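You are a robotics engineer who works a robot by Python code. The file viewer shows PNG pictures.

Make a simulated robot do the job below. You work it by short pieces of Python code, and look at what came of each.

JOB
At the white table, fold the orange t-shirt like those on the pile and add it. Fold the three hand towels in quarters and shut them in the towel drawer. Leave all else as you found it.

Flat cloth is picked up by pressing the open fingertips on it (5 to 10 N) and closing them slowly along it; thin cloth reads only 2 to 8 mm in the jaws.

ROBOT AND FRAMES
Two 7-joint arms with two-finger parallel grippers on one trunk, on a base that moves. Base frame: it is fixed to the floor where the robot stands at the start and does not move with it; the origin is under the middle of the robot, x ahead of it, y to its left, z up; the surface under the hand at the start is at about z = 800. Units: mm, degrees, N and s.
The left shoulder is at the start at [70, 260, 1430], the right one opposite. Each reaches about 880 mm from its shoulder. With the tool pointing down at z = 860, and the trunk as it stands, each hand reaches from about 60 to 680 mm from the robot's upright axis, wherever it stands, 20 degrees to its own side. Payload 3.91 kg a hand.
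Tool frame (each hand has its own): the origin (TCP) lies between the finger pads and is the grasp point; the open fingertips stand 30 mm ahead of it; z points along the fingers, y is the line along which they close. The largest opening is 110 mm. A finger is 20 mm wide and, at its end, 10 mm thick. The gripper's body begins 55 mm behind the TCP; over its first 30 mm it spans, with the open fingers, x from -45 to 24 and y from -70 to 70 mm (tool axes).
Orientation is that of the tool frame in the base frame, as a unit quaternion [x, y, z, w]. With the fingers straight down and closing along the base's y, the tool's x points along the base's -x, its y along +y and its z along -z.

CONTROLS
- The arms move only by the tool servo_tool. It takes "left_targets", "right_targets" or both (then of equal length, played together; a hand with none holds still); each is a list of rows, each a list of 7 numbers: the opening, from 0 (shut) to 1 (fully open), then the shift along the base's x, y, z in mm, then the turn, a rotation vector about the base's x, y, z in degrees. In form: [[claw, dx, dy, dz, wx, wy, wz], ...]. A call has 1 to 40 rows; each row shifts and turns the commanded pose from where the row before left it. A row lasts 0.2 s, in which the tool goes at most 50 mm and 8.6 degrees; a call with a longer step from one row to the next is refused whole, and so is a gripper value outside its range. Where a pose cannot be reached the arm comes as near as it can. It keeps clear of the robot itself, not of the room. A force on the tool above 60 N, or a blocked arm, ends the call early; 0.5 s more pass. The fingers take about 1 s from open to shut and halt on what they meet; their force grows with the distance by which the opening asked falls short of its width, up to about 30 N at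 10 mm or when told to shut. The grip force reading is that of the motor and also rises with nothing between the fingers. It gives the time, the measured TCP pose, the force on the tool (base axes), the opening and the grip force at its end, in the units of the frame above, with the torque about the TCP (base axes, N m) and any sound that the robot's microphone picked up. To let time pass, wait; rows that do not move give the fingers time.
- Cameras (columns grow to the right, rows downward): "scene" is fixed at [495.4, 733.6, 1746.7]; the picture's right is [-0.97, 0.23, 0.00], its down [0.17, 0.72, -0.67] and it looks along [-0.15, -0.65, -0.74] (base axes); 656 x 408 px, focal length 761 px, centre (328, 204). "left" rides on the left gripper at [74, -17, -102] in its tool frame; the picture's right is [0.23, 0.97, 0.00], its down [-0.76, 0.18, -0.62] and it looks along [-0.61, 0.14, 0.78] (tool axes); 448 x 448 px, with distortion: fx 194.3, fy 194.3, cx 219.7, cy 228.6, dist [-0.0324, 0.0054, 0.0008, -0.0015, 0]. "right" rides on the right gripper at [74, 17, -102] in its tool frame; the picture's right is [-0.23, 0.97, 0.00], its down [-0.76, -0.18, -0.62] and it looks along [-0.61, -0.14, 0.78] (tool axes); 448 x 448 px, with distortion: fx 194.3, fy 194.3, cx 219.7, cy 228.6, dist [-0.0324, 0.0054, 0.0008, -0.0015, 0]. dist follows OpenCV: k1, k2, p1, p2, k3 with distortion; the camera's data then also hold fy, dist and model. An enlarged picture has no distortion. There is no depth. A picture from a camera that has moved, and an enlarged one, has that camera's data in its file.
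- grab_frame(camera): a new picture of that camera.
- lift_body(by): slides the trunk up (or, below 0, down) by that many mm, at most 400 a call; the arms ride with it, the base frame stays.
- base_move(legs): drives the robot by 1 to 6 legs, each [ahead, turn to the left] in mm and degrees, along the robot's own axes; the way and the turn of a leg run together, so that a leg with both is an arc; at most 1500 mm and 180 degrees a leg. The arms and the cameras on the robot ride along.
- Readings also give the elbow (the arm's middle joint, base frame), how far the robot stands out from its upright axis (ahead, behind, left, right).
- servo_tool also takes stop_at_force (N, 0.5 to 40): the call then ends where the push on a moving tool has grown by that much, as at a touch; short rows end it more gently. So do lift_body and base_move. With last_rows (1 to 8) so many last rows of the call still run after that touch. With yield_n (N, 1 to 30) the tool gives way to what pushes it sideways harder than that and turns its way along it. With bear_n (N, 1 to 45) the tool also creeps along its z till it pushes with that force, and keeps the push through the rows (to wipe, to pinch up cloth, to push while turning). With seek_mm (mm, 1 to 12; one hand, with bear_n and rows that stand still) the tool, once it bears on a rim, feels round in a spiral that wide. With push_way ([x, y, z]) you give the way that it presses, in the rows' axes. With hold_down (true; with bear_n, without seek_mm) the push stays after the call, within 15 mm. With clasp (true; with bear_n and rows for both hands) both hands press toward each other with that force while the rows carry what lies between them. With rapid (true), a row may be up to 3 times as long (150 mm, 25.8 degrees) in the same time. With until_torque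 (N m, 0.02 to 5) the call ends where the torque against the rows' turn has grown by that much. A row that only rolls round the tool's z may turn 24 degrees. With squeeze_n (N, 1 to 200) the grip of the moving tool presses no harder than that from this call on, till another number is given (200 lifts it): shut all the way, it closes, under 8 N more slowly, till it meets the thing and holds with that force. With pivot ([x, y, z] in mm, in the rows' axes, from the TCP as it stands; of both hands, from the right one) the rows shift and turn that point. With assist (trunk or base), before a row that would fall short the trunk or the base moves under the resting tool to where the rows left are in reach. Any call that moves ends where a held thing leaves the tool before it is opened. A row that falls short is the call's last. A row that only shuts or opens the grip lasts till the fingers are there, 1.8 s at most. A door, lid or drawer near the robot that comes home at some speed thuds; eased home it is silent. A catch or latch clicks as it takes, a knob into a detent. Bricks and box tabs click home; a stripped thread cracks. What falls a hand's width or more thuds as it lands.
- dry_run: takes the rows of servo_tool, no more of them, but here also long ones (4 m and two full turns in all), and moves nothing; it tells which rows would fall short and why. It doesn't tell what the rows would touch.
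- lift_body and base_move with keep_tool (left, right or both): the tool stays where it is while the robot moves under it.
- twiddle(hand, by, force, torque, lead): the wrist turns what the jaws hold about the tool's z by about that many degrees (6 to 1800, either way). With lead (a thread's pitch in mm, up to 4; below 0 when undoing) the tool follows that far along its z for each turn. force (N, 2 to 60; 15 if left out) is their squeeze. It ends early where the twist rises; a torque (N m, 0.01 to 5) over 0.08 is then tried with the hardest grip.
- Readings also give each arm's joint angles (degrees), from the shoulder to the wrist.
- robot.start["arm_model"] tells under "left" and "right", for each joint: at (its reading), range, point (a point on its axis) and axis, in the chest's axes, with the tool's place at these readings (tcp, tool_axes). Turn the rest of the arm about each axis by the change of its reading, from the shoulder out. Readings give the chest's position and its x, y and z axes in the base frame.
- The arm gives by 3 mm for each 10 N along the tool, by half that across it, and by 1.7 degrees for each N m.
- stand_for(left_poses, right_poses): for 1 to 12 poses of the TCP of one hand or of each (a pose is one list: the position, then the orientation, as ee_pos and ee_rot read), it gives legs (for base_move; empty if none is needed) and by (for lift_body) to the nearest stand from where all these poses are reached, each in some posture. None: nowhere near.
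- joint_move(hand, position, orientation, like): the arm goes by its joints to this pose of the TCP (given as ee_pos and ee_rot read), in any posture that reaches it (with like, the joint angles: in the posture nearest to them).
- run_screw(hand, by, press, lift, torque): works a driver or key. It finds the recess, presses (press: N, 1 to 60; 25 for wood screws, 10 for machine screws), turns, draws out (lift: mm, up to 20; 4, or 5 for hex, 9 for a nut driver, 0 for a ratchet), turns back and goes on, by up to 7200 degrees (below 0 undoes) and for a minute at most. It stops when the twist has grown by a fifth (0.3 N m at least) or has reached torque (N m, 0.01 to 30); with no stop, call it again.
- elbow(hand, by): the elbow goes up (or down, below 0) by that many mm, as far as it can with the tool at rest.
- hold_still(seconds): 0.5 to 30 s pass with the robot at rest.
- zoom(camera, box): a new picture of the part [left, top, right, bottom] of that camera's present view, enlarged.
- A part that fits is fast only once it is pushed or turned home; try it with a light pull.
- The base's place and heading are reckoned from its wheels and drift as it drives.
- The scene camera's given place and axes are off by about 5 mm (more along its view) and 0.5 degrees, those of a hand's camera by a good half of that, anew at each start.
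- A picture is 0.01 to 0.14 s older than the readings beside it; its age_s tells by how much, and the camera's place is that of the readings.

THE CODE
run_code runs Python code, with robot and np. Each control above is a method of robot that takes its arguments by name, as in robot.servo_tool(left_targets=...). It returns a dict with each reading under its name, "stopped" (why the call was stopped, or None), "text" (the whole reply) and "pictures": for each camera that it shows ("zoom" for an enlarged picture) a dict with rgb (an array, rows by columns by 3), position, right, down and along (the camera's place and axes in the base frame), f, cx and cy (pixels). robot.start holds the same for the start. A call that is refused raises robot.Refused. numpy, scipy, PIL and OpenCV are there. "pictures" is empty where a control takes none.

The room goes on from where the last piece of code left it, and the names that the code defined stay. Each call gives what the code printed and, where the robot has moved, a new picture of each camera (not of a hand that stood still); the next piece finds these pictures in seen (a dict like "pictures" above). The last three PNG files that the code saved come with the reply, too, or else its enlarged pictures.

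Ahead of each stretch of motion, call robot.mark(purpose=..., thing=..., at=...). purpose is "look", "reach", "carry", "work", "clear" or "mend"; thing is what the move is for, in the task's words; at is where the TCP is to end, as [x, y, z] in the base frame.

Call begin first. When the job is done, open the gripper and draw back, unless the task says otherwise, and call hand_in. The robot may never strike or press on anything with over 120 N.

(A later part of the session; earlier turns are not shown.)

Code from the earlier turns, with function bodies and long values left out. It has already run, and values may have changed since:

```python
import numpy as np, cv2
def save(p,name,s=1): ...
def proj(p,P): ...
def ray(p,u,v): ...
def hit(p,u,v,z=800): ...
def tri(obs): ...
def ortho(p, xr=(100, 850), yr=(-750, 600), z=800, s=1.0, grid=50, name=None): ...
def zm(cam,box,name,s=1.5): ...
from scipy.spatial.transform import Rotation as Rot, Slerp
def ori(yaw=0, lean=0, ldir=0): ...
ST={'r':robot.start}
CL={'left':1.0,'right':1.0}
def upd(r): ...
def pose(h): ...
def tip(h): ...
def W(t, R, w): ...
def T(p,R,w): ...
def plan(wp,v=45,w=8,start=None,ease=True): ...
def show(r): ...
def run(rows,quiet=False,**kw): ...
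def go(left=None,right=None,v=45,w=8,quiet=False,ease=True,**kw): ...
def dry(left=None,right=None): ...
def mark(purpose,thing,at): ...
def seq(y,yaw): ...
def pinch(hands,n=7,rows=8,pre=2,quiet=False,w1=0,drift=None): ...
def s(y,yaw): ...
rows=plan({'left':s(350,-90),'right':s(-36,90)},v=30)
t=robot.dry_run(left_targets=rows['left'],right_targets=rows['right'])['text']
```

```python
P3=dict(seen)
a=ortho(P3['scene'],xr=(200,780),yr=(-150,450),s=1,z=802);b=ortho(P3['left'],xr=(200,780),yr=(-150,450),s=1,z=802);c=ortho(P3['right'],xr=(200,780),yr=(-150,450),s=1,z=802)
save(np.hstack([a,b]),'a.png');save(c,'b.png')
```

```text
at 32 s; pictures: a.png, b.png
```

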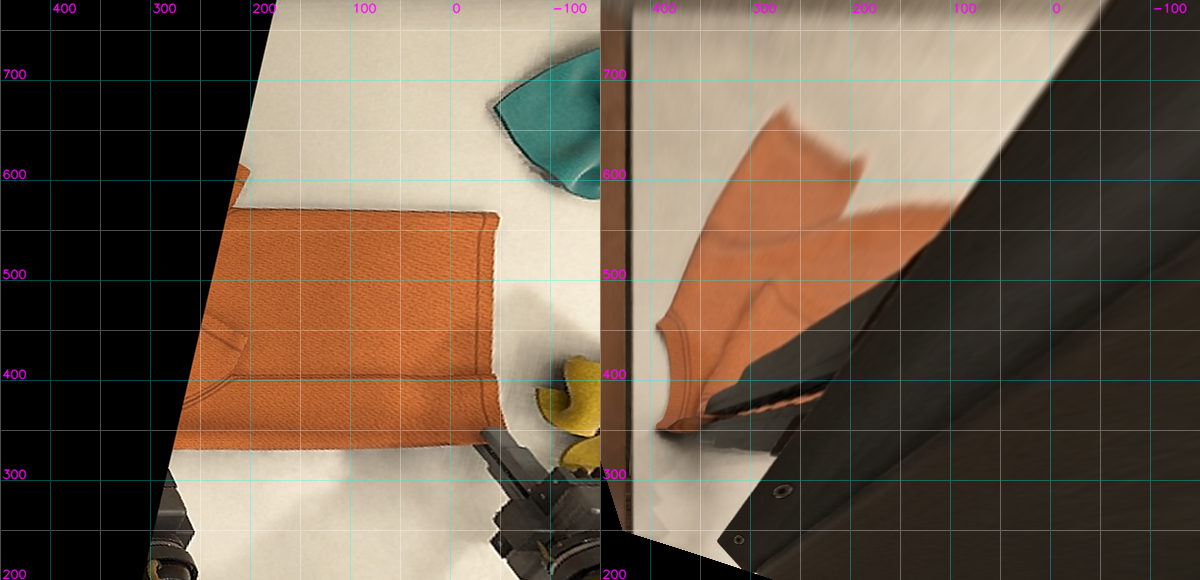

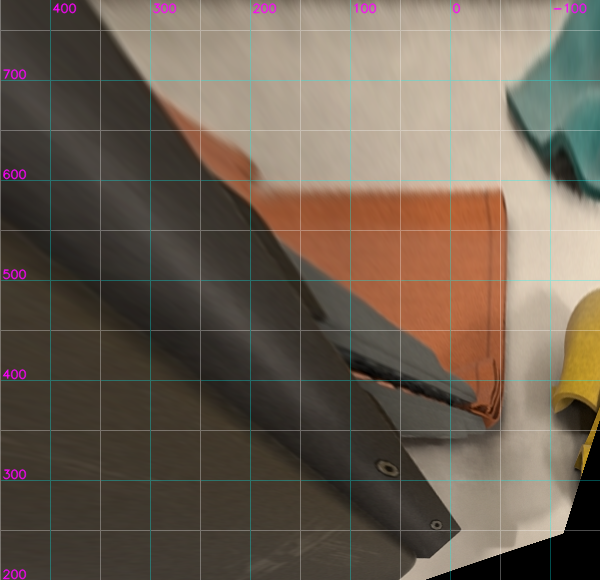

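```python
mark('clear','orange t-shirt',[290,350,880])
def s(y,yaw): return [W([343,y,822],ori(yaw,40,180),24),W([312,y,848],ori(yaw,40,180),26)]
r=go(s(350,-90),s(-36,90),v=25,quiet=True,ease=False)
mark('reach','orange t-shirt',[628,268,830])
r=go([W([330,345,895],ori(-90,32,180),30),W([520,300,900],ori(-90,10,180),36),W([625,268,860],ori(-90),36)],
     [W([330,-36,895],ori(90,32,180),30),W([470,-36,900],ori(90,10,180),36),W([543,-36,860],ori(90),36)])
def pics(names=('left','right','scene')): return {n:robot.grab_frame(camera=n)['pictures'][n] for n in names}
P4=pics()
a=ortho(P4['left'],xr=(280,720),yr=(130,430),s=2,z=802);b=ortho(P4['right'],xr=(280,720),yr=(-120,180),s=2,z=802)
save(np.hstack([a,b]),'a.png')
```

```text
t=35.8 stop=None
 l tip=[606.9 273.1 869.5] F=[0.3, 0.1, 0.3] w=35.8 g=0.1 J=[  72   17 -118   49  -52    6   38] el=[417.0, 345.0, 1300.0]
 r tip=[505.7 -35.4 887.9] F=[0.2, 0.2, -0.2] w=34.7 g=0.0 J=[ 19  -8 -31  79   6 -95 -65] el=[217.0, -192.0, 1087.0]
   right hand out of reach, approached as far as the arm can : row 9 (row 9: the arm would meet the robot's body; short by 32.0 mm and 3.0 degrees)
   left joints allow a turn about the tool's z of : [230.0, -360.0]
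   right joints allow a turn about the tool's z of : [10.0, -50.0]
at 36 s; pictures: scene, right, left, a.png
```

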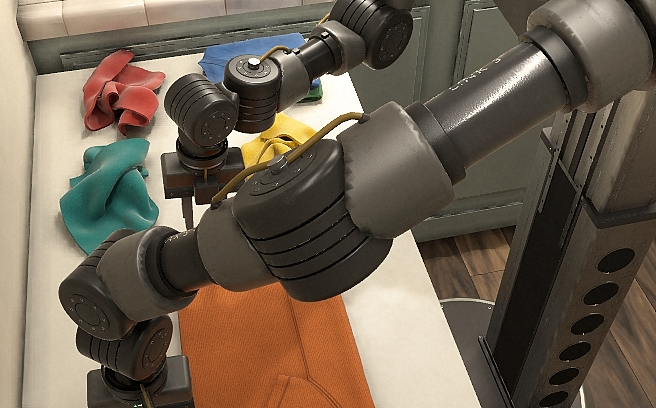

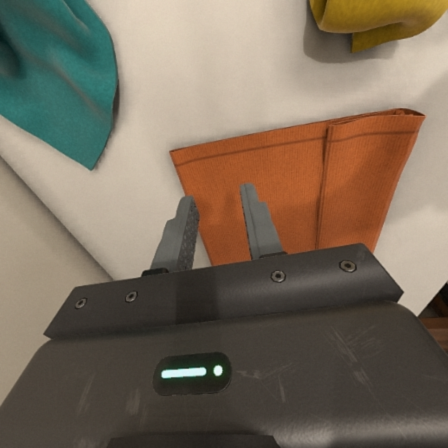

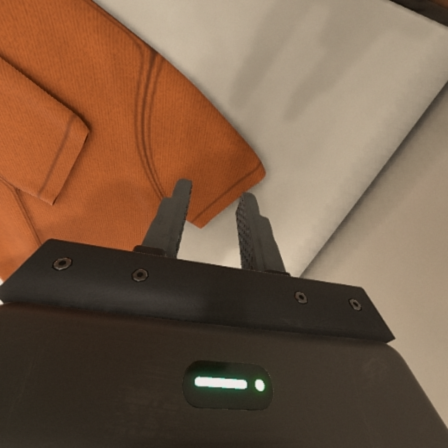

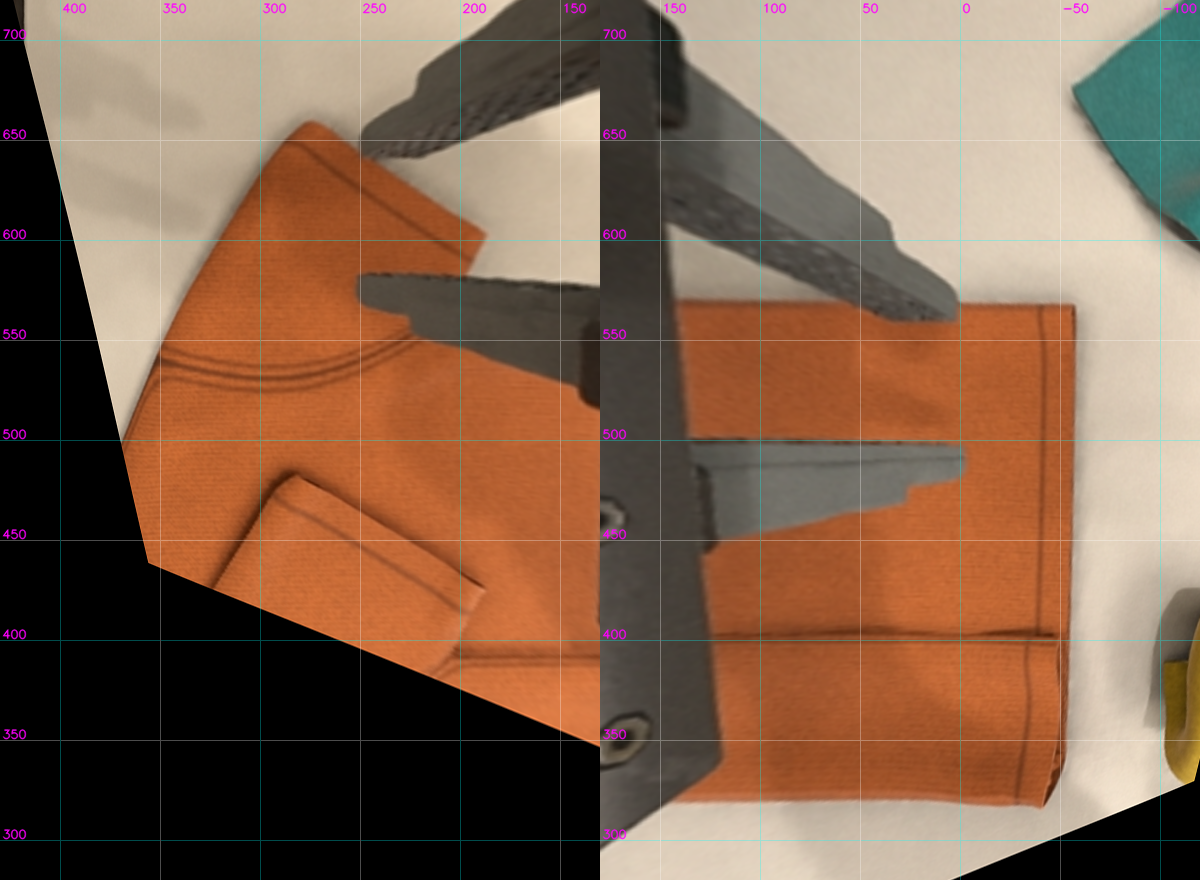

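```python
def dr(rows): 
    t=robot.dry_run(**{h+'_targets':rows[h][:40] for h in rows})['text']; print('DRY:',t); return t.startswith('every')
wl=[W([622,270,835],ori(-90),36),W([626,269,804],ori(-90),36)]
wr=[W([538,-39,840],ori(90),36),W([543,-39,804],ori(90),36)]
dr(plan({'left':wl,'right':wr},v=30))
# own kinematics
AM=robot.start['arm_model']
def fk(h,q,chest=None):
    m=AM[h]; Tm=np.eye(4); pts=[]
    for i in range(7):
        a=np.array(m['axis'][i]);p=np.array(m['point'][i]); pts.append((Tm@np.r_[p,1])[:3])
        Rr=Rot.from_rotvec(a/np.linalg.norm(a)*np.radians(q[i]-m['at'][i])).as_matrix()
        Ti=np.eye(4);Ti[:3,:3]=Rr;Ti[:3,3]=p-Rr@p; Tm=Tm@Ti
    tcp=(Tm@np.r_[m['tcp'],1])[:3]; Rt=Tm[:3,:3]@np.array(m['tool_axes']).T
    r=ST['r']; c,A=chest or (np.array(r['chest position']),np.array(r['chest axes']).T)
    return c+A@tcp,A@Rt,np.array([c+A@p for p in pts])
for h in ['left','right']:
    p,Rm,pts=fk(h,ST['r'][h+'_joint angles']); print(p,pose(h)[0]); print(pts.round(0))
print(ST['r']['chest position'])
```

```text
DRY: every row is in reach
[606.04752544 273.44913456 900.21908296] [605.8 273.1 899.5]
[[  69.  189. 1430.]
 [  69.  261. 1430.]
 [ 173.  294. 1396.]
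 [ 416.  346. 1301.]
 [ 592.  268. 1167.]
 [ 599.  274. 1090.]
 [ 601.  274. 1035.]]
[503.06906027 -35.33776798 918.53121513] [502.9 -35.5 917.8]
[[  69. -187. 1430.]
 [  69. -259. 1430.]
 [ 106. -244. 1324.]
 [ 217. -192. 1087.]
 [ 416.  -69. 1095.]
 [ 485.  -36. 1108.]
 [ 490.  -36. 1053.]]
[-0.3, 0.9, 1430.0]
at 36 s; pictures: scene
```

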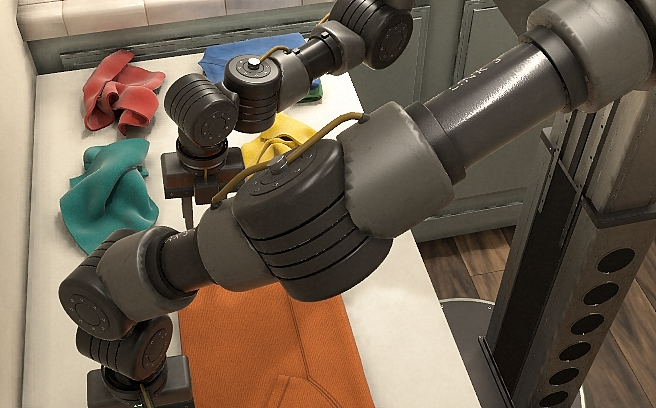

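```python
r=go(wl,wr,v=30)
r=pinch(['left','right'],pre=3,rows=8,drift={'left':[-15,0,0],'right':[-15,0,0]})
```

```text
t=39.8 stop=None
 l tip=[626.3 268.3 804.5] F=[0.2, 0.1, -0.1] w=35.8 g=0.1 J=[ 50   3  -8  10 -15 -58 -74] el=[379.0, 275.0, 1210.0]
 r tip=[543.9 -39.3 804.3] F=[-0.5, 0.0, -0.1] w=34.7 g=0.1 J=[ 32 -10 -24  42 -17 -75 -47] el=[292.0, -178.0, 1133.0]
   left joints allow a turn about the tool's z of : [100.0, -280.0]
   right joints allow a turn about the tool's z of : [20.0, -180.0]
t=40.7 stop=None
 l tip=[626.8 268.5 802.9] F=[1.1, -0.1, 3.2] w=35.8 g=0.0 J=[ 49   2  -3  10  -7 -59 -83] el=[377.0, 270.0, 1206.0]
 r tip=[543.4 -39.5 801.9] F=[-1.4, -0.2, 9.1] w=34.9 g=0.4 J=[ 33 -11 -24  40 -17 -74 -47] el=[294.0, -177.0, 1135.0]
   left hand out of reach, approached as far as the arm can : row 2 (row 2: the arm is stretched; short by 0.0 mm and 0.0 degrees)
   left joints allow a turn about the tool's z of : [80.0, -40.0]
   right joints allow a turn about the tool's z of : [20.0, -170.0]
at 41 s; pictures: scene, right, left
```

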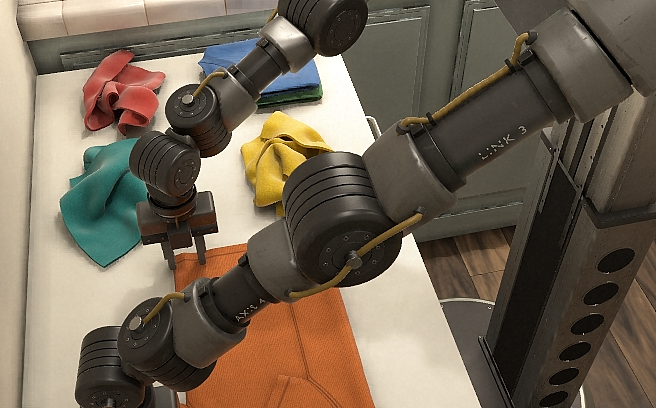

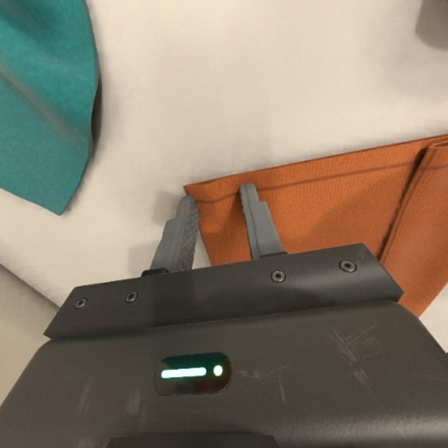

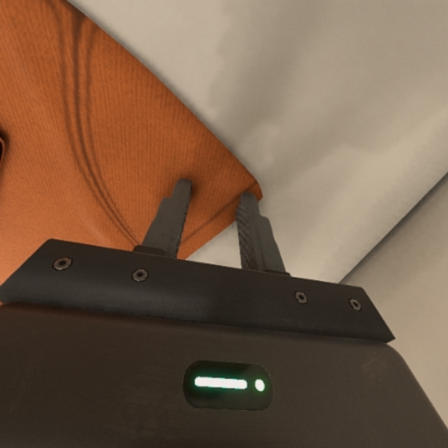

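```python
def run(rows,quiet=False,**kw):
    N=len(next(iter(rows.values())))
    for i in range(0,N,40):
        r=upd(robot.servo_tool(**{h+'_targets':rows[h][i:i+40] for h in rows},**kw))
        short=any('out of reach' in k for k in r)
        for h in rows:
            CL[h]=rows[h][i:i+40][-1][0]
            if (short or r['stopped']) and r[h+'_width']>12 and r[h+'_grasp_force']<3: CL[h]=min(1,r[h+'_width']/110)
        if r['stopped'] or short: break
    r['bad']=bool(r['stopped'] or short)
    if not quiet or r['bad']: show(r)
    return r
def show(r):
    s='t=%.1f stop=%s chest z=%s base=%s'%(r.get('time',0),r.get('stopped'),r['chest position'][2],r['robot x, y, heading'])
    for h in ['left','right']:
        s+='\n %s tip=%s F=%s w=%s g=%s J=%s el=%s'%(h[0],np.round(tip(h),1),r.get(h+'_contact_force'),r.get(h+'_width'),r.get(h+'_grasp_force'),np.round(r.get(h+'_joint angles')).astype(int),r.get(h+'_elbow'))
    print(s)
    for k in r:
        if k not in robot.start and 'joints allow' not in k and k!='bad': print('  ',k,':',r[k])
    for l in r['text'].split('\n'):
        if l.split(':')[0] not in r: print('  >',l)
CL['left']=CL['right']=36/110
r=upd(robot.lift_body(by=-80,keep_tool='both')); show(r)
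if not r['stopped']:
    r=pinch(['left','right'],pre=3,rows=8,drift={'left':[-15,0,0],'right':[-15,0,0]})
```

```text
t=42.5 stop=None chest z=1425.8 base=[-4.4, 3.1, 0.0]
 l tip=[627.2 268.4 802.7] F=[-1.3, 0.2, 6.6] w=35.8 g=0.1 J=[ 53   1   0   2  -1 -55 -89] el=[391.0, 265.0, 1222.9]
 r tip=[543.3 -39.5 802. ] F=[-0.7, -0.7, 7.4] w=34.7 g=0.1 J=[ 32 -11 -24  42 -18 -75 -47] el=[292.0, -178.0, 1129.0]
   left hand out of reach, approached as far as the arm can : row 1
t=45.2 stop=None chest z=1424.9 base=[-4.4, 3.1, 0.0]
 l tip=[614.9 268.  802.7] F=[2.2, 0.4, 7.1] w=2.2 g=29.3 J=[ 54   4 -23   1 -33 -48 -54] el=[394.0, 275.0, 1228.0]
 r tip=[529.5 -38.8 802.2] F=[1.9, -0.2, 7.4] w=5.6 g=4.0 J=[ 29 -10 -25  48 -18 -78 -46] el=[274.0, -184.0, 1114.0]
at 45 s; pictures: scene, right, left
```

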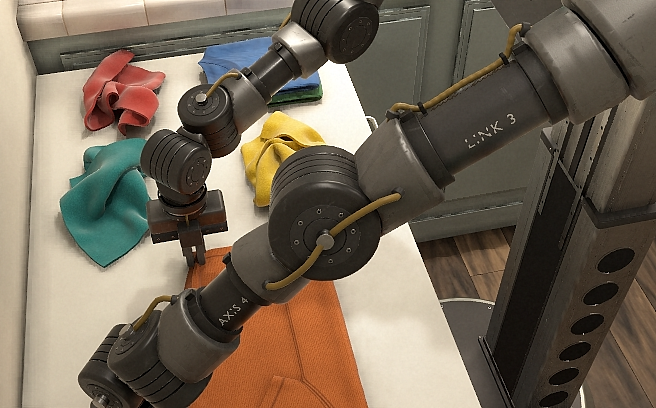

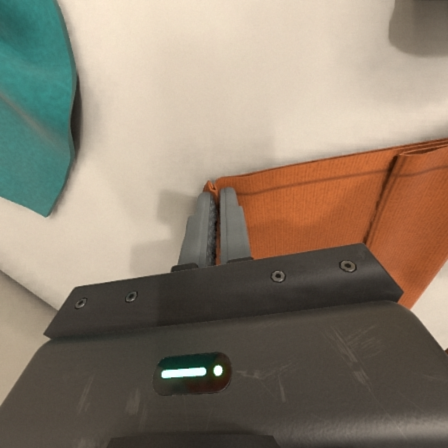

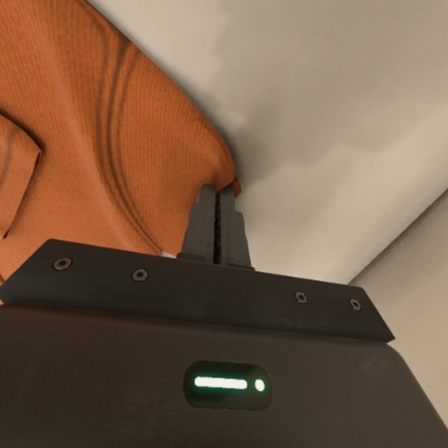

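```python
wl=[W([598,268,850],ori(-90,4,180),0),W([550,268,888],ori(-90,12,180),0),W([490,268,897],ori(-90,22,180),0),W([425,268,872],ori(-90,32,180),0),W([382,268,824],ori(-90,40,180),0)]
wr=[W([524,-39,815],ori(90,4,180),0),W([510,-39,828],ori(90,12,180),0),W([493,-39,833],ori(90,22,180),0),W([477,-39,829],ori(90,32,180),0),W([465,-39,820],ori(90,40,180),0)]
rows=plan({'left':wl,'right':wr},v=28)
if dr(rows):
    mark('work','orange t-shirt',[363,268,847])
    r=run(rows)
```

```text
DRY: every row is in reach
t=49.3 stop=None chest z=1425.5 base=[-4.4, 3.1, 0.0]
 l tip=[378.7 269.  820.3] F=[-0.5, -3.1, 0.7] w=2.2 g=29.7 J=[-18  27 -33 106  21 -44 -65] el=[-11.0, 418.0, 1090.0]
 r tip=[463.8 -40.5 816.5] F=[-0.6, 0.8, 0.1] w=2.9 g=30.0 J=[ 30  13 -97  83  31 -69 -22] el=[256.0, -313.0, 1099.0]
at 49 s; pictures: scene, right, left
```

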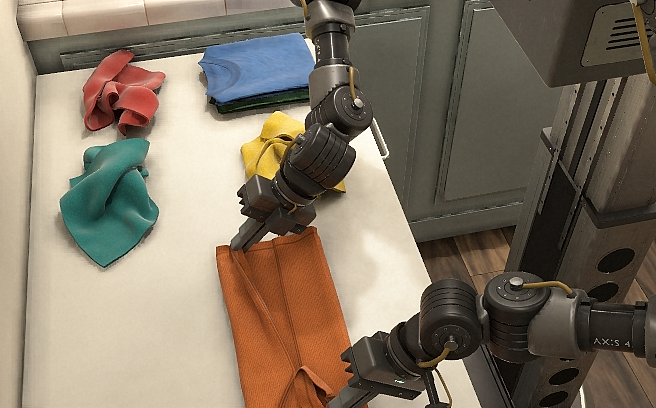

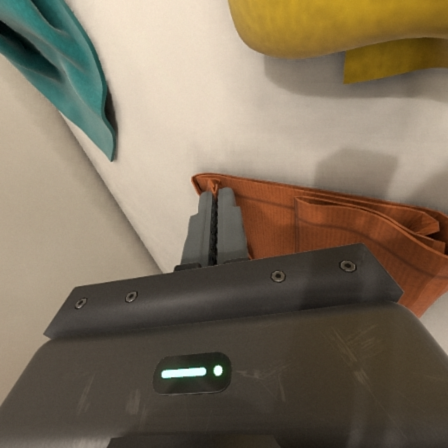

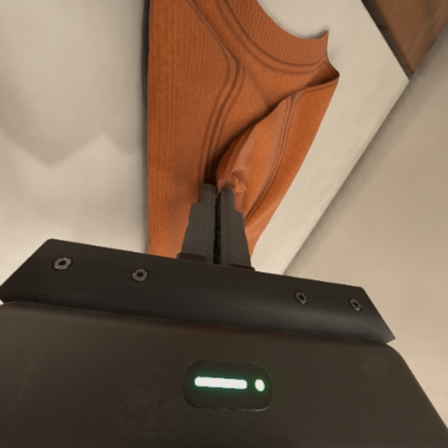

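```python
z1=zm('scene',[190,210,400,408],'a.png',1.5)
z2=zm('left',[130,0,360,260],'b.png',1.8)
z3=zm('right',[170,140,330,280],'c.png',1.5)
```

```text
at 49 s; pictures: a.png, b.png, c.png
```

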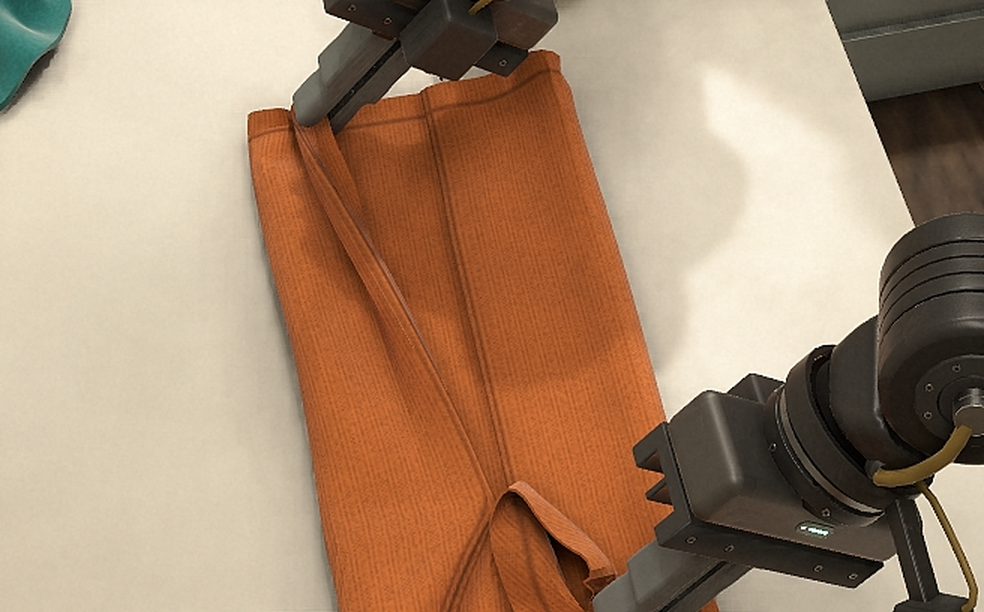

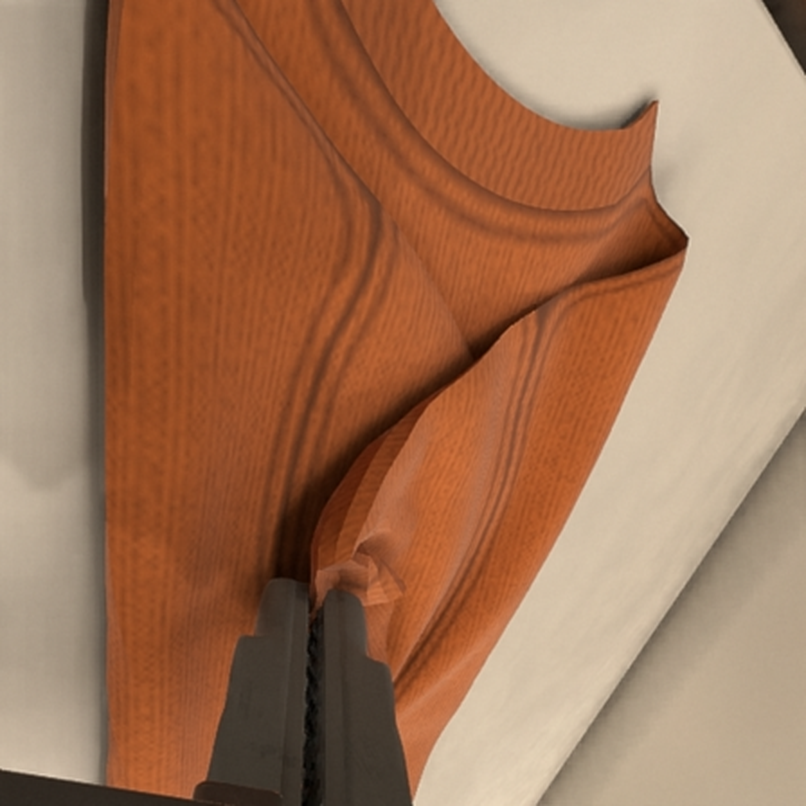

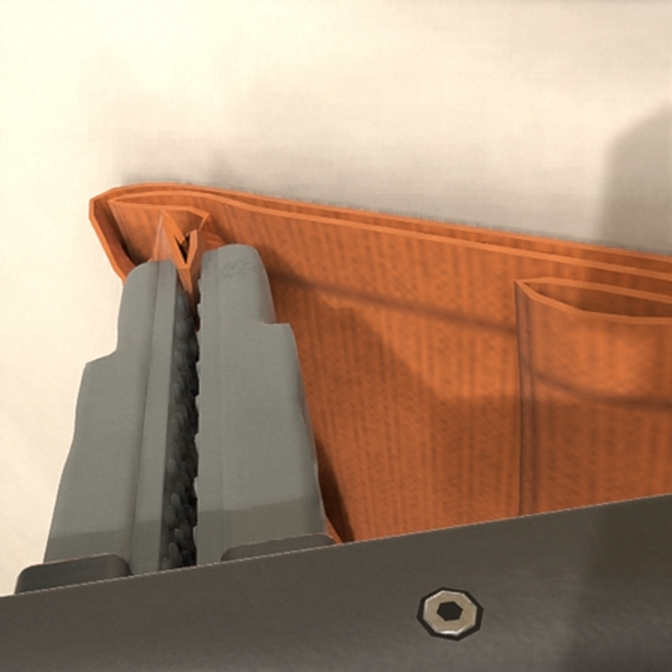

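```python
def halve(x,yaw,lean=25): 
    return [W([x,-28,870],ori(yaw),36),W([x,-28,806],ori(yaw),36),W([x,-28,990],ori(yaw),0),W([x,70,950],ori(yaw,lean/2,90),0),W([x,130,830],ori(yaw,lean,90),0)]
for tz in [0]:
    L=[W([345,269,855],ori(-90,40,180),24),W([420,200,930],ori(-130,15,180),36),W([474,80,930],ori(-180),36)]+halve(474,-180)
    Rr=[W([430,-40,850],ori(90,40,180),24),W([370,-60,900],ori(50,15,180),36),W([338,-40,900],ori(0),36)]+halve(338,0)
    dry(L,Rr)
    print('--- left near, right far')
    L=[W([345,269,855],ori(-90,40,180),24),W([340,200,930],ori(-50,15,180),36),W([338,80,930],ori(0),36)]+halve(338,0)
    Rr=[W([430,-40,850],ori(90,40,180),24),W([450,-60,900],ori(130,15,180),36),W([474,-40,900],ori(180),36)]+halve(474,180)
    dry(L,Rr)
def PP(w): return [*w[0],*w[1].as_quat()]
print(robot.stand_for(left_poses=[PP(w) for w in halve(474,-180)],right_poses=[PP(w) for w in halve(338,0)])['text'])
```

```text
right hand would fall short: row 6, 7, 8 (row 6: joint 6 at its end (1 is at the shoulder); short by 56.0 mm and 0.0 degrees; no clear posture reaches the last pose from here; with assist the robot looks for a place from which the rows are in reach)
--- left near, right far
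left hand would fall short: row 3, 4, 5, 6, 7, 8 (row 3: the arm would meet the robot's body; short by 109.0 mm and 48.0 degrees; another posture of the arm reaches the last pose; with assist the robot looks for a place from which the rows are in reach)
right hand would fall short: row 7, 8 (row 7: joint 2, 5 at its end (1 is at the shoulder); short by 8.0 mm and 1.0 degrees; no clear posture reaches the last pose from here; with assist the robot looks for a place from which the rows are in reach)
legs: None
by: None
at 49 s; pictures: scene
```

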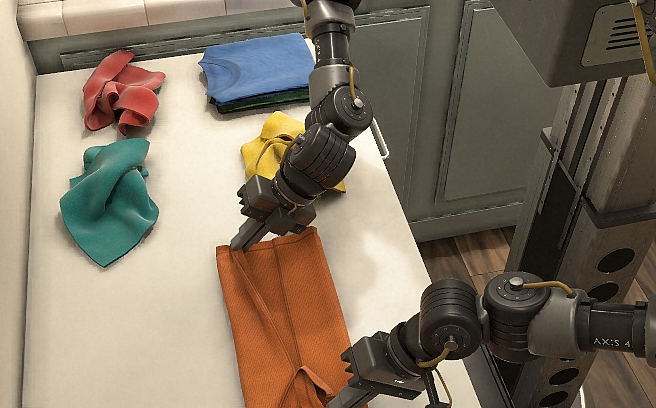

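```python
from scipy.optimize import least_squares
sc=seen['scene']
def f(v):
    x,w,z=v
    return np.r_[proj(sc,[x,w,z])-[553,82],proj(sc,[x,-w,z])-[495,8]]
s=least_squares(f,[50,100,1200]); print(s.x,s.fun)
def rodr(a,t):
    K=np.array([[0,-a[2],a[1]],[a[2],0,-a[0]],[-a[1],a[0],0]]); return np.eye(3)+np.sin(t)*K+(1-np.cos(t))*K@K
MM={h:dict(a=[np.array(x)/np.linalg.norm(x) for x in AM[h]['axis']],p=np.array(AM[h]['point']),at=np.array(AM[h]['at']),lo=np.array(AM[h]['range'])[:,0],hi=np.array(AM[h]['range'])[:,1],tcp=np.array(AM[h]['tcp']),Rt=np.array(AM[h]['tool_axes']).T) for h in AM}
def fkc(h,q):
    m=MM[h];R=np.eye(3);t=np.zeros(3);pts=[];ax=[]
    for i in range(7):
        pts.append(R@m['p'][i]+t);ax.append(R@m['a'][i])
        Ri=rodr(m['a'][i],np.radians(q[i]-m['at'][i])); t=R@(m['p'][i]-Ri@m['p'][i])+t; R=R@Ri
    return R@m['tcp']+t,R@m['Rt'],np.array(pts),np.array(ax)
def ikc(h,p,Rm,q0,it=60):
    m=MM[h];q=np.array(q0,float)
    for k in range(it):
        pc,Rc,pts,ax=fkc(h,q)
        e=np.r_[p-pc,200*Rot.from_matrix(Rm@Rc.T).as_rotvec()]
        if np.linalg.norm(e)<1: return q
        J=np.vstack([np.cross(ax,pc-pts).T,200*ax.T]); free=np.ones(7,bool)
        for _ in range(2):
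            Jf=J*free; dq=np.degrees(Jf.T@np.linalg.solve(Jf@Jf.T+100*np.eye(6),e))
            free&=~(((q<=m['lo']+2.01)&(dq<0))|((q>=m['hi']-2.01)&(dq>0)))
        dq*=min(1,25/np.abs(dq).max()); q=np.clip(q+dq,m['lo']+2,m['hi']-2)
    return None
rng=np.random.default_rng(0)
def sols(h,w,hd=0,cz=1430,bx=0,by=0,n=14):
    A=Rot.from_euler('z',hd,degrees=True).as_matrix(); c=np.array([bx,by,cz])
    p=A.T@(w[0]-c);Rm=A.T@w[1].as_matrix(); out=[]
    for i in range(n):
        q0=[rng.uniform(0,90),rng.uniform(-10,70),rng.uniform(-130,40),rng.uniform(30,110),rng.uniform(-40,40),rng.uniform(-90,20),rng.uniform(-100,100)]
        q=ikc(h,p,Rm,q0)
        if q is not None:
            pc,Rc,pts,ax=fkc(h,q); P=np.array([c+A@x for x in list(pts)+[pc]])
            out.append((q,P))
    return out
def body_pts(P):
    def seg(a,b,r,n): return [np.r_[a+(b-a)*t,r] for t in np.linspace(0,1,n)]
    return np.array(seg(P[1],P[3],60,5)+seg(P[3],P[4],45,4)+[np.r_[P[4],58],np.r_[P[5],55],np.r_[P[6],40]])
def gap(P,Q):
    a=body_pts(P);b=body_pts(Q); return (np.linalg.norm(a[:,None,:3]-b[None,:,:3],axis=2)-a[:,None,3]-b[None,:,3]).min()
def pair(wl,wr,**k):
    A=sols('left',wl,**k);B=sols('right',wr,**k)
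    A=[a for a in A if a[0][1]>-8];B=[b for b in B if b[0][1]>-8]
    if not A or not B: return (len(A),len(B),None)
    g=[gap(a[1],b[1]) for a in A for b in B]
    return (len(A),len(B),round(np.median(g)),round(max(g)))
import time;t0=time.time()
for hd in [20,40,60]:
  for cz in [1425,1300]:
    print(hd,cz,[pair(W([338,y,z],ori(0,l,90),0),W([474,y,z],ori(180,l,90),0),hd=hd,cz=cz) for y,z,l in [(-28,803,0),(170,990,10),(345,830,25)]])
print(time.time()-t0)
```

```text
[  67.93398467   85.41758446 1155.36912747] [-2.79378002  1.86631006  3.12929393 -2.09044088]
20 1425 [(0, 10, None), (4, 0, None), (5, 0, None)]
20 1300 [(0, 7, None), (0, 0, None), (4, 0, None)]
40 1425 [(0, 14, None), (5, 4, 6, 13), (5, 0, None)]
40 1300 [(0, 10, None), (1, 8, 10, 10), (5, 0, None)]
60 1425 [(0, 11, None), (0, 7, None), (0, 5, None)]
code19:27: RuntimeWarning: divide by zero encountered in scalar divide
  dq*=min(1,25/np.abs(dq).max()); q=np.clip(q+dq,m['lo']+2,m['hi']-2)
60 1300 [(0, 12, None), (0, 5, None), (0, 4, None)]
5.421460866928101
at 49 s; pictures: none, as the robot has not moved
```

```python
import warnings; warnings.filterwarnings('ignore')
t0=time.time()
for cz,z in [(1425,803),(1300,803),(1425,1000)]:
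    print('chest',cz,'tipz',z,' best J2 (right arm)')
    ys=list(range(250,-101,-50)); print('    ',*['%4d'%y for y in ys])
    for x in [600,500,420,340,260]:
        row=[]
        for y in ys:
            s=sols('right',W([x,y,z],ori(45),0),cz=cz,n=10)
            row.append('%4d'%max(a[0][1] for a in s) if s else '   .')
        print('%4d'%x,*row)
print(time.time()-t0)
for y in [0,50,100,150,200]:
    print(y,[ (lambda r:(r['legs'],r['by']))(robot.stand_for(right_poses=[PP(W([x,y,803],ori(0),0))])) for x in [260,340,420,500]])
```

```text
chest 1425 tipz 803  best J2 (right arm)
      250  200  150  100   50    0  -50 -100
 600    .    .    .    .    .    .    .   -8
 500    .    .    .    .  -15   -9    0    6
 420    .    .    .  -16   -9   -1    5   12
 340    .    .  -19  -13   -6   -1    8   16
 260    .    .  -15   -9   -3    2    9   17
chest 1300 tipz 803  best J2 (right arm)
      250  200  150  100   50    0  -50 -100
 600    .    .    .    .  -20  -13   -7    1
 500    .    .    .  -21  -12   -5    5   12
 420    .    .    .  -17   -7    0    6   14
 340    .    .  -19  -11   -5   -2    3    7
 260    .    .  -15   -8  -15    .   -1    5
chest 1425 tipz 1000  best J2 (right arm)
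      250  200  150  100   50    0  -50 -100
 600    .    .    .    .  -21  -12   -2    5
 500    .    .    .  -18   -9   -1    6   13
 420    .    .    .  -15   -7    0    7   15
 340    .    .    .  -18  -10   -4    3   11
 260    .    .    .    .    .    .    .    .
11.31286358833313
0 [([], 0.0), ([], 0.0), ([], -100.0), ([], -200.0)]
50 [([], 0.0), ([], -100.0), ([[0.0, 45.0], [106.1, 0.0], [0.0, -45.0]], 0.0), ([[0.0, 15.0]], -100.0)]
100 [([[0.0, -90.0], [-75.0, 0.0], [0.0, 90.0]], 0.0), ([[0.0, 45.0], [106.1, 0.0], [0.0, -45.0]], 0.0), ([[0.0, 15.0]], -100.0), ([[0.0, -90.0], [-75.0, 0.0], [0.0, 90.0]], -200.0)]
150 [([[0.0, 45.0], [106.1, 0.0], [0.0, -45.0]], 0.0), ([[0.0, 45.0], [106.1, 0.0], [0.0, -45.0]], -100.0), ([[0.0, 15.0]], -200.0), ([[0.0, -90.0], [-75.0, 0.0], [0.0, 90.0]], -300.0)]
200 [([[0.0, -90.0], [-75.0, 0.0], [0.0, 105.0]], 0.0), ([[0.0, 15.0]], -200.0), ([[0.0, 45.0], [106.1, 0.0], [0.0, -45.0]], -200.0), ([[0.0, 45.0], [106.1, 0.0], [0.0, -30.0]], -200.0)]
at 49 s; pictures: scene
```

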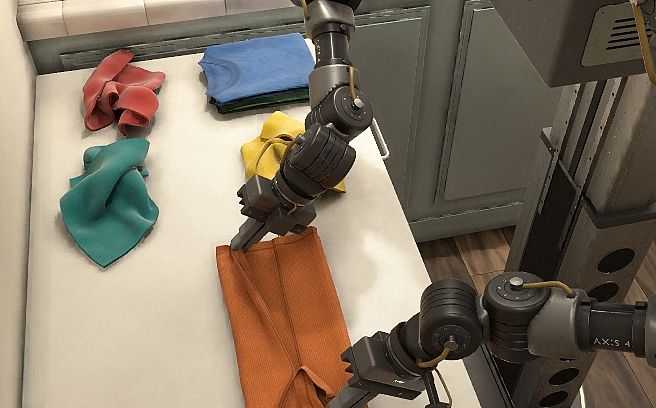

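```python
mark('work','orange t-shirt',[419,-40,845])
wl=[W([379,269,824],ori(-90,40,180),0)]
wr=[W([438,-40,822],ori(90,40,180),0)]
rows=plan({'left':wl,'right':wr},v=15)
if dr(rows): r=run(rows)
mark('clear','orange t-shirt',[300,269,900])
wl=[W([377,269,826],ori(-90,40,180),22),W([345,269,848],ori(-90,40,180),24),W([335,255,900],ori(-85,30,180),30)]
wr=[W([436,-40,824],ori(90,40,180),22),W([404,-40,846],ori(90,40,180),24),W([395,-70,900],ori(85,30,180),30)]
rows=plan({'left':wl,'right':wr},v=30,ease=False)
if dr(rows): r=run(rows)
```

```text
DRY: every row is in reach
t=50.5 stop=None chest z=1425.4 base=[-4.4, 3.1, 0.0]
 l tip=[379.2 268.8 823.8] F=[-0.6, -2.7, 0.7] w=2.2 g=29.9 J=[-18  27 -33 106  21 -44 -65] el=[-12.0, 418.0, 1090.0]
 r tip=[437.1 -40.  821.2] F=[-0.6, 1.0, 0.1] w=2.9 g=30.1 J=[  32   13 -106   86   39  -72  -22] el=[262.0, -313.0, 1102.0]
DRY: every row is in reach
t=52.4 stop=None chest z=1425.4 base=[-4.4, 3.1, 0.0]
 l tip=[334.5 255.4 900.3] F=[-0.3, -1.9, 0.5] w=30.8 g=0.0 J=[-22  28 -32 127  27 -68 -70] el=[-32.0, 422.0, 1098.0]
 r tip=[395.8 -69.3 900.7] F=[-0.5, 0.5, -0.3] w=30.4 g=0.0 J=[  35   20 -104  110   48  -90  -30] el=[275.0, -359.0, 1122.0]
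at 52 s; pictures: scene, right, left
```

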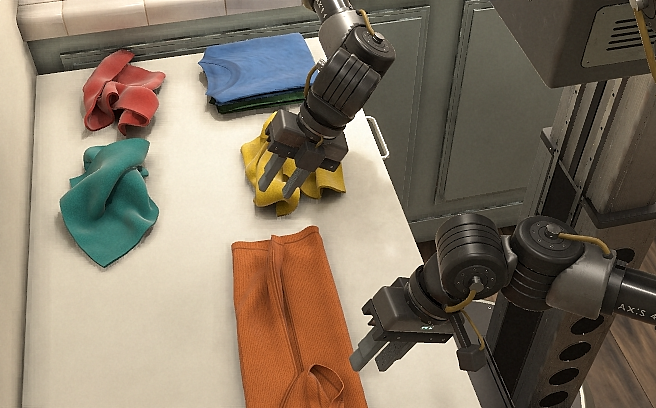

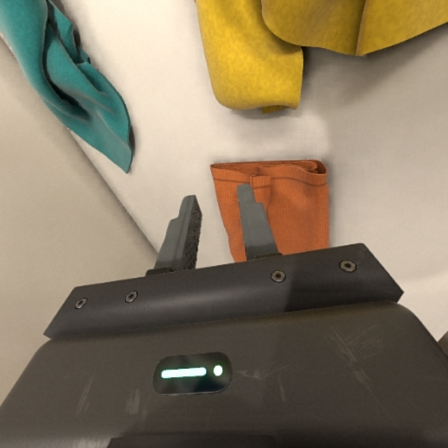

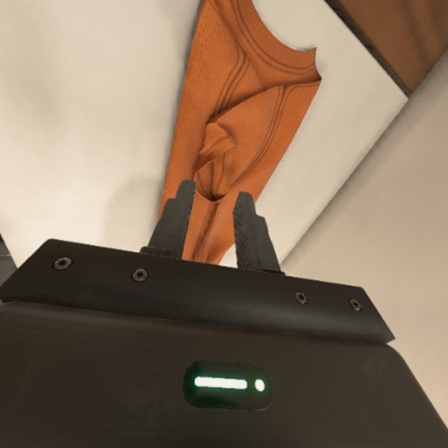

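```python
P5=pics()
z1=zm('scene',[210,215,390,408],'a.png',1.5)
z2=zm('left',[150,0,350,230],'b.png',1.8)
a=ortho(P5['left'],xr=(280,540),yr=(-100,430),s=2,z=806);b=ortho(P5['scene'],xr=(280,540),yr=(-100,430),s=2,z=806);c=ortho(P5['right'],xr=(280,540),yr=(-100,430),s=2,z=806)
save(np.vstack([a,b,c]),'c.png',0.8)
```

```text
at 52 s; pictures: a.png, b.png, c.png
```

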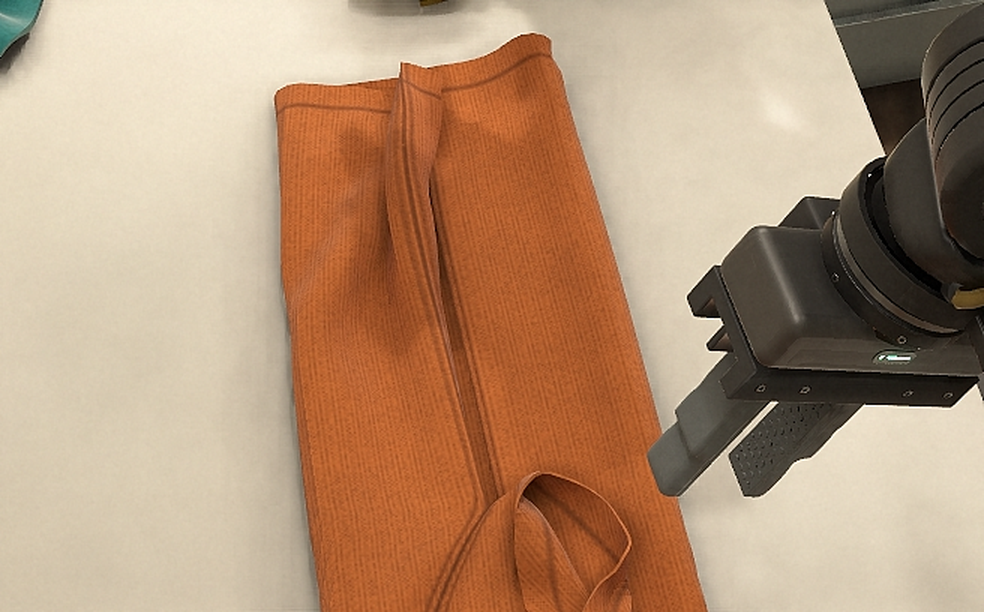

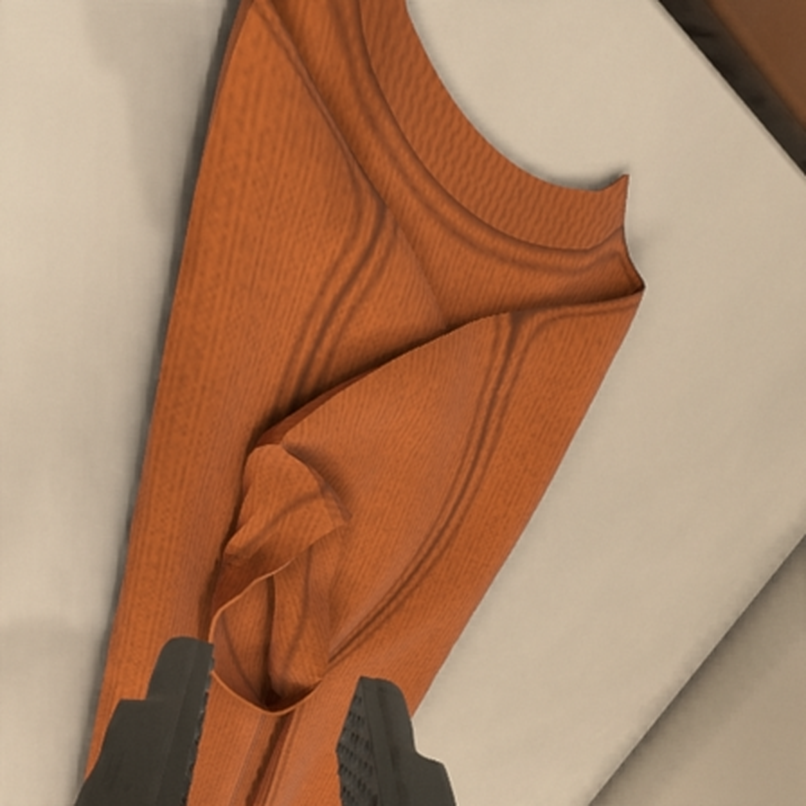

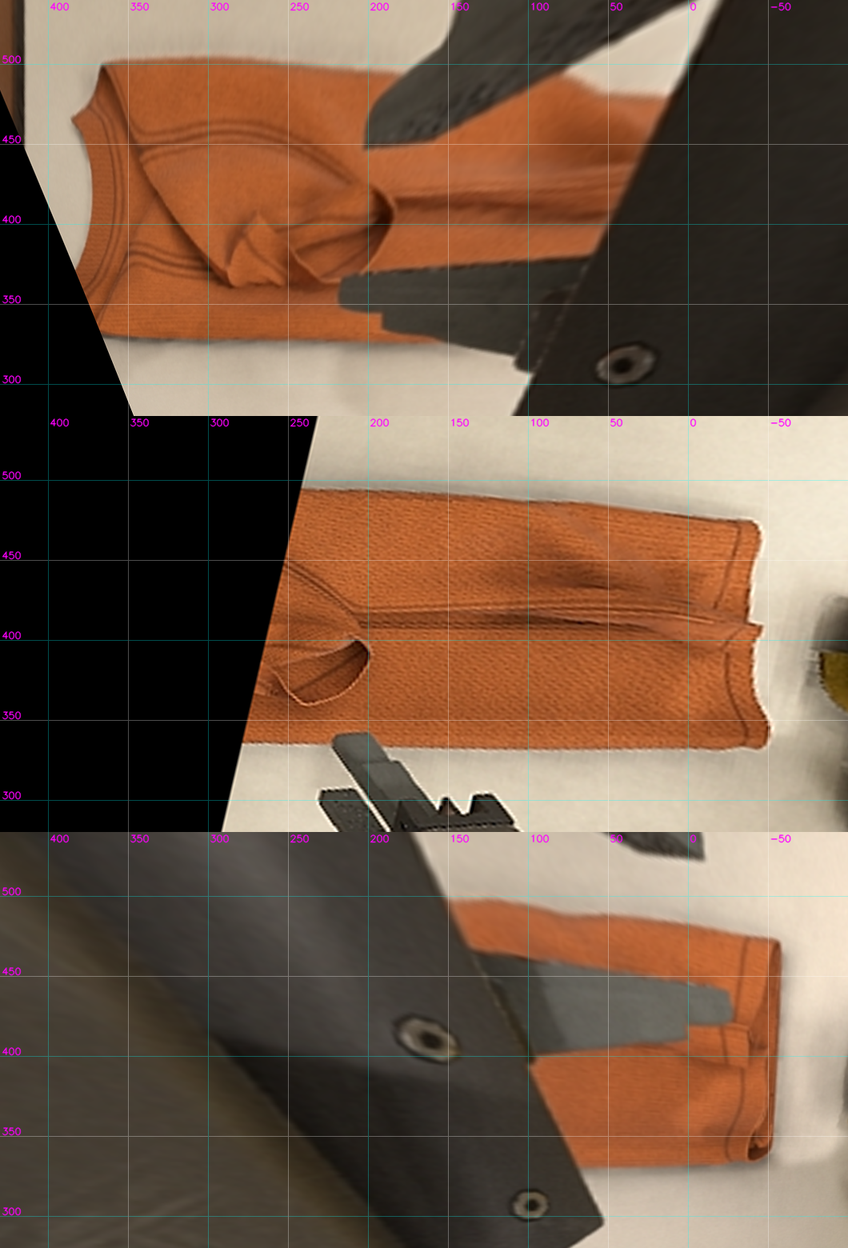

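```python
mark('reach','orange t-shirt',[415,268,840])
r=upd(robot.lift_body(by=-110,keep_tool='both')); show(r)
wl=[W([415,268,850],ori(-90,25,180),6),W([428,268,816],ori(-90,25,180),6)]
wr=[W([420,-160,930],ori(50,15,180),36),W([430,-230,950],ori(30,0,180),40)]
rows=plan({'left':wl,'right':wr},v=35)
if dr(rows): r=run(rows)
```

```text
t=53.5 stop=None chest z=1395.5 base=[-4.4, 3.1, 0.0]
 l tip=[334.7 254.  901. ] F=[-0.6, -2.1, 0.6] w=30.8 g=0.1 J=[-22  21 -30 132  43 -73 -92] el=[-41.0, 382.0, 1053.0]
 r tip=[396.1 -70.1 901.3] F=[-0.4, 0.6, -0.1] w=30.4 g=0.1 J=[  40   20 -107  115   46  -95  -25] el=[300.0, -362.0, 1111.0]
   left hand out of reach, approached as far as the arm can : row 1
DRY: right hand would fall short: row 4, 5, 6, 7, 8, 9 (row 4: the arm would meet the robot's body; short by 20.0 mm and 7.0 degrees; another posture of the arm reaches the last pose; with assist the robot looks for a place from which the rows are in reach)
at 54 s; pictures: scene
```

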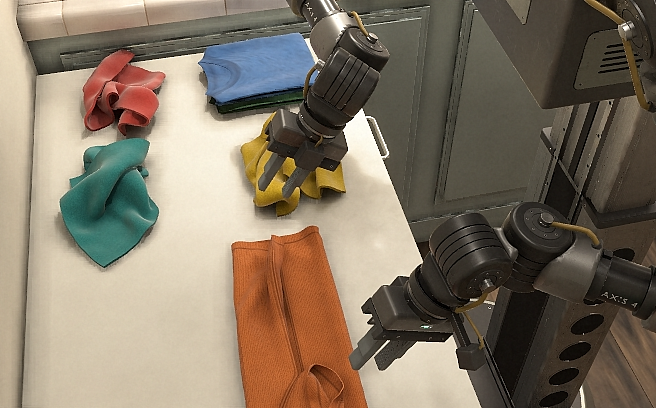

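```python
def ok(rows): return robot.dry_run(**{h+'_targets':rows[h][:40] for h in rows})['text']
for name,wr in dict(a=[W([440,-150,900],ori(70,10,180),36),W([460,-230,900],ori(40),40)],
  b=[W([430,-160,910],ori(85,25,180),36),W([450,-250,920],ori(85,20,180),40)],
  c=[W([450,-140,900],ori(60,10,180),36),W([500,-220,900],ori(0),40)],
  d=[W([420,-140,900],ori(85,10,180),36),W([450,-220,900],ori(85),40)]).items():
    print(name,ok(plan({'left':wl,'right':wr},v=35))[:200])
```

```text
a right hand would fall short: row 9 (row 9: the arm would meet the robot's body; short by 8.0 mm and 4.0 degrees; another posture of the arm reaches the last pose; with assist the robot looks for a pla
b every row is in reach
c right hand would fall short: row 7, 8, 9, 10, 11, 12, 13 (row 7: the arm would meet the robot's body; short by 14.0 mm and 7.0 degrees; another posture of the arm reaches the last pose; with assist th
d every row is in reach
at 54 s; pictures: scene
```

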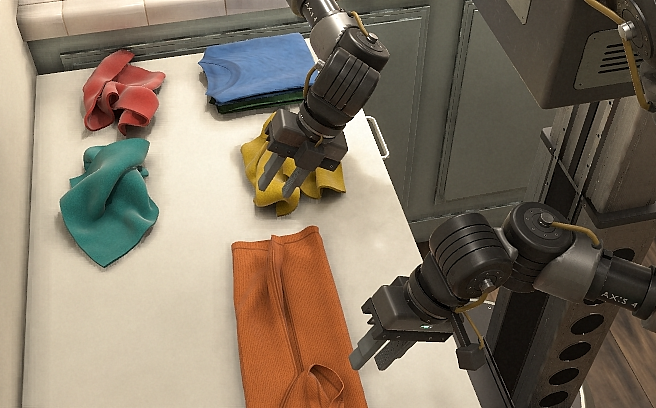

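```python
wr=[W([420,-140,900],ori(85,10,180),36),W([450,-220,910],ori(85),40)]
r=go(wl,wr,v=35)
mark('work','orange t-shirt',[325,268,842])
rows=plan({'left':[W([340,268,814],ori(-90,25,180),6),W([335,262,850],ori(-90,22,180),6)]},v=20)
if dr(rows): r=run(rows)
z2=zm('left',[130,0,380,250],'b.png',1.8)
```

```text
t=56.2 stop=None chest z=1396.2 base=[-4.4, 3.1, 0.0]
 l tip=[427.9 268.6 815.6] F=[-0.4, -1.5, 0.4] w=5.6 g=0.1 J=[ -8  19 -13 106 -23 -68 -47] el=[50.0, 377.0, 1036.0]
 r tip=[ 449.6 -220.1  909. ] F=[-0.3, -0.2, 0.0] w=40.5 g=0.1 J=[   9    2  -11  106    9 -115  -83] el=[161.0, -268.0, 1028.0]
DRY: every row is in reach
t=58.6 stop=None chest z=1395.1 base=[-4.4, 3.1, 0.0]
 l tip=[335.5 262.6 849.9] F=[-0.3, -1.3, 0.4] w=5.6 g=0.1 J=[-21  16  -4 123 -36 -75 -41] el=[-31.0, 360.0, 1043.0]
 r tip=[ 449.8 -219.8  909.1] F=[0.1, 0.2, -0.4] w=40.5 g=0.0 J=[   9    2  -11  106    9 -115  -83] el=[161.0, -268.0, 1027.0]
at 59 s; pictures: scene, right, left, b.png
```

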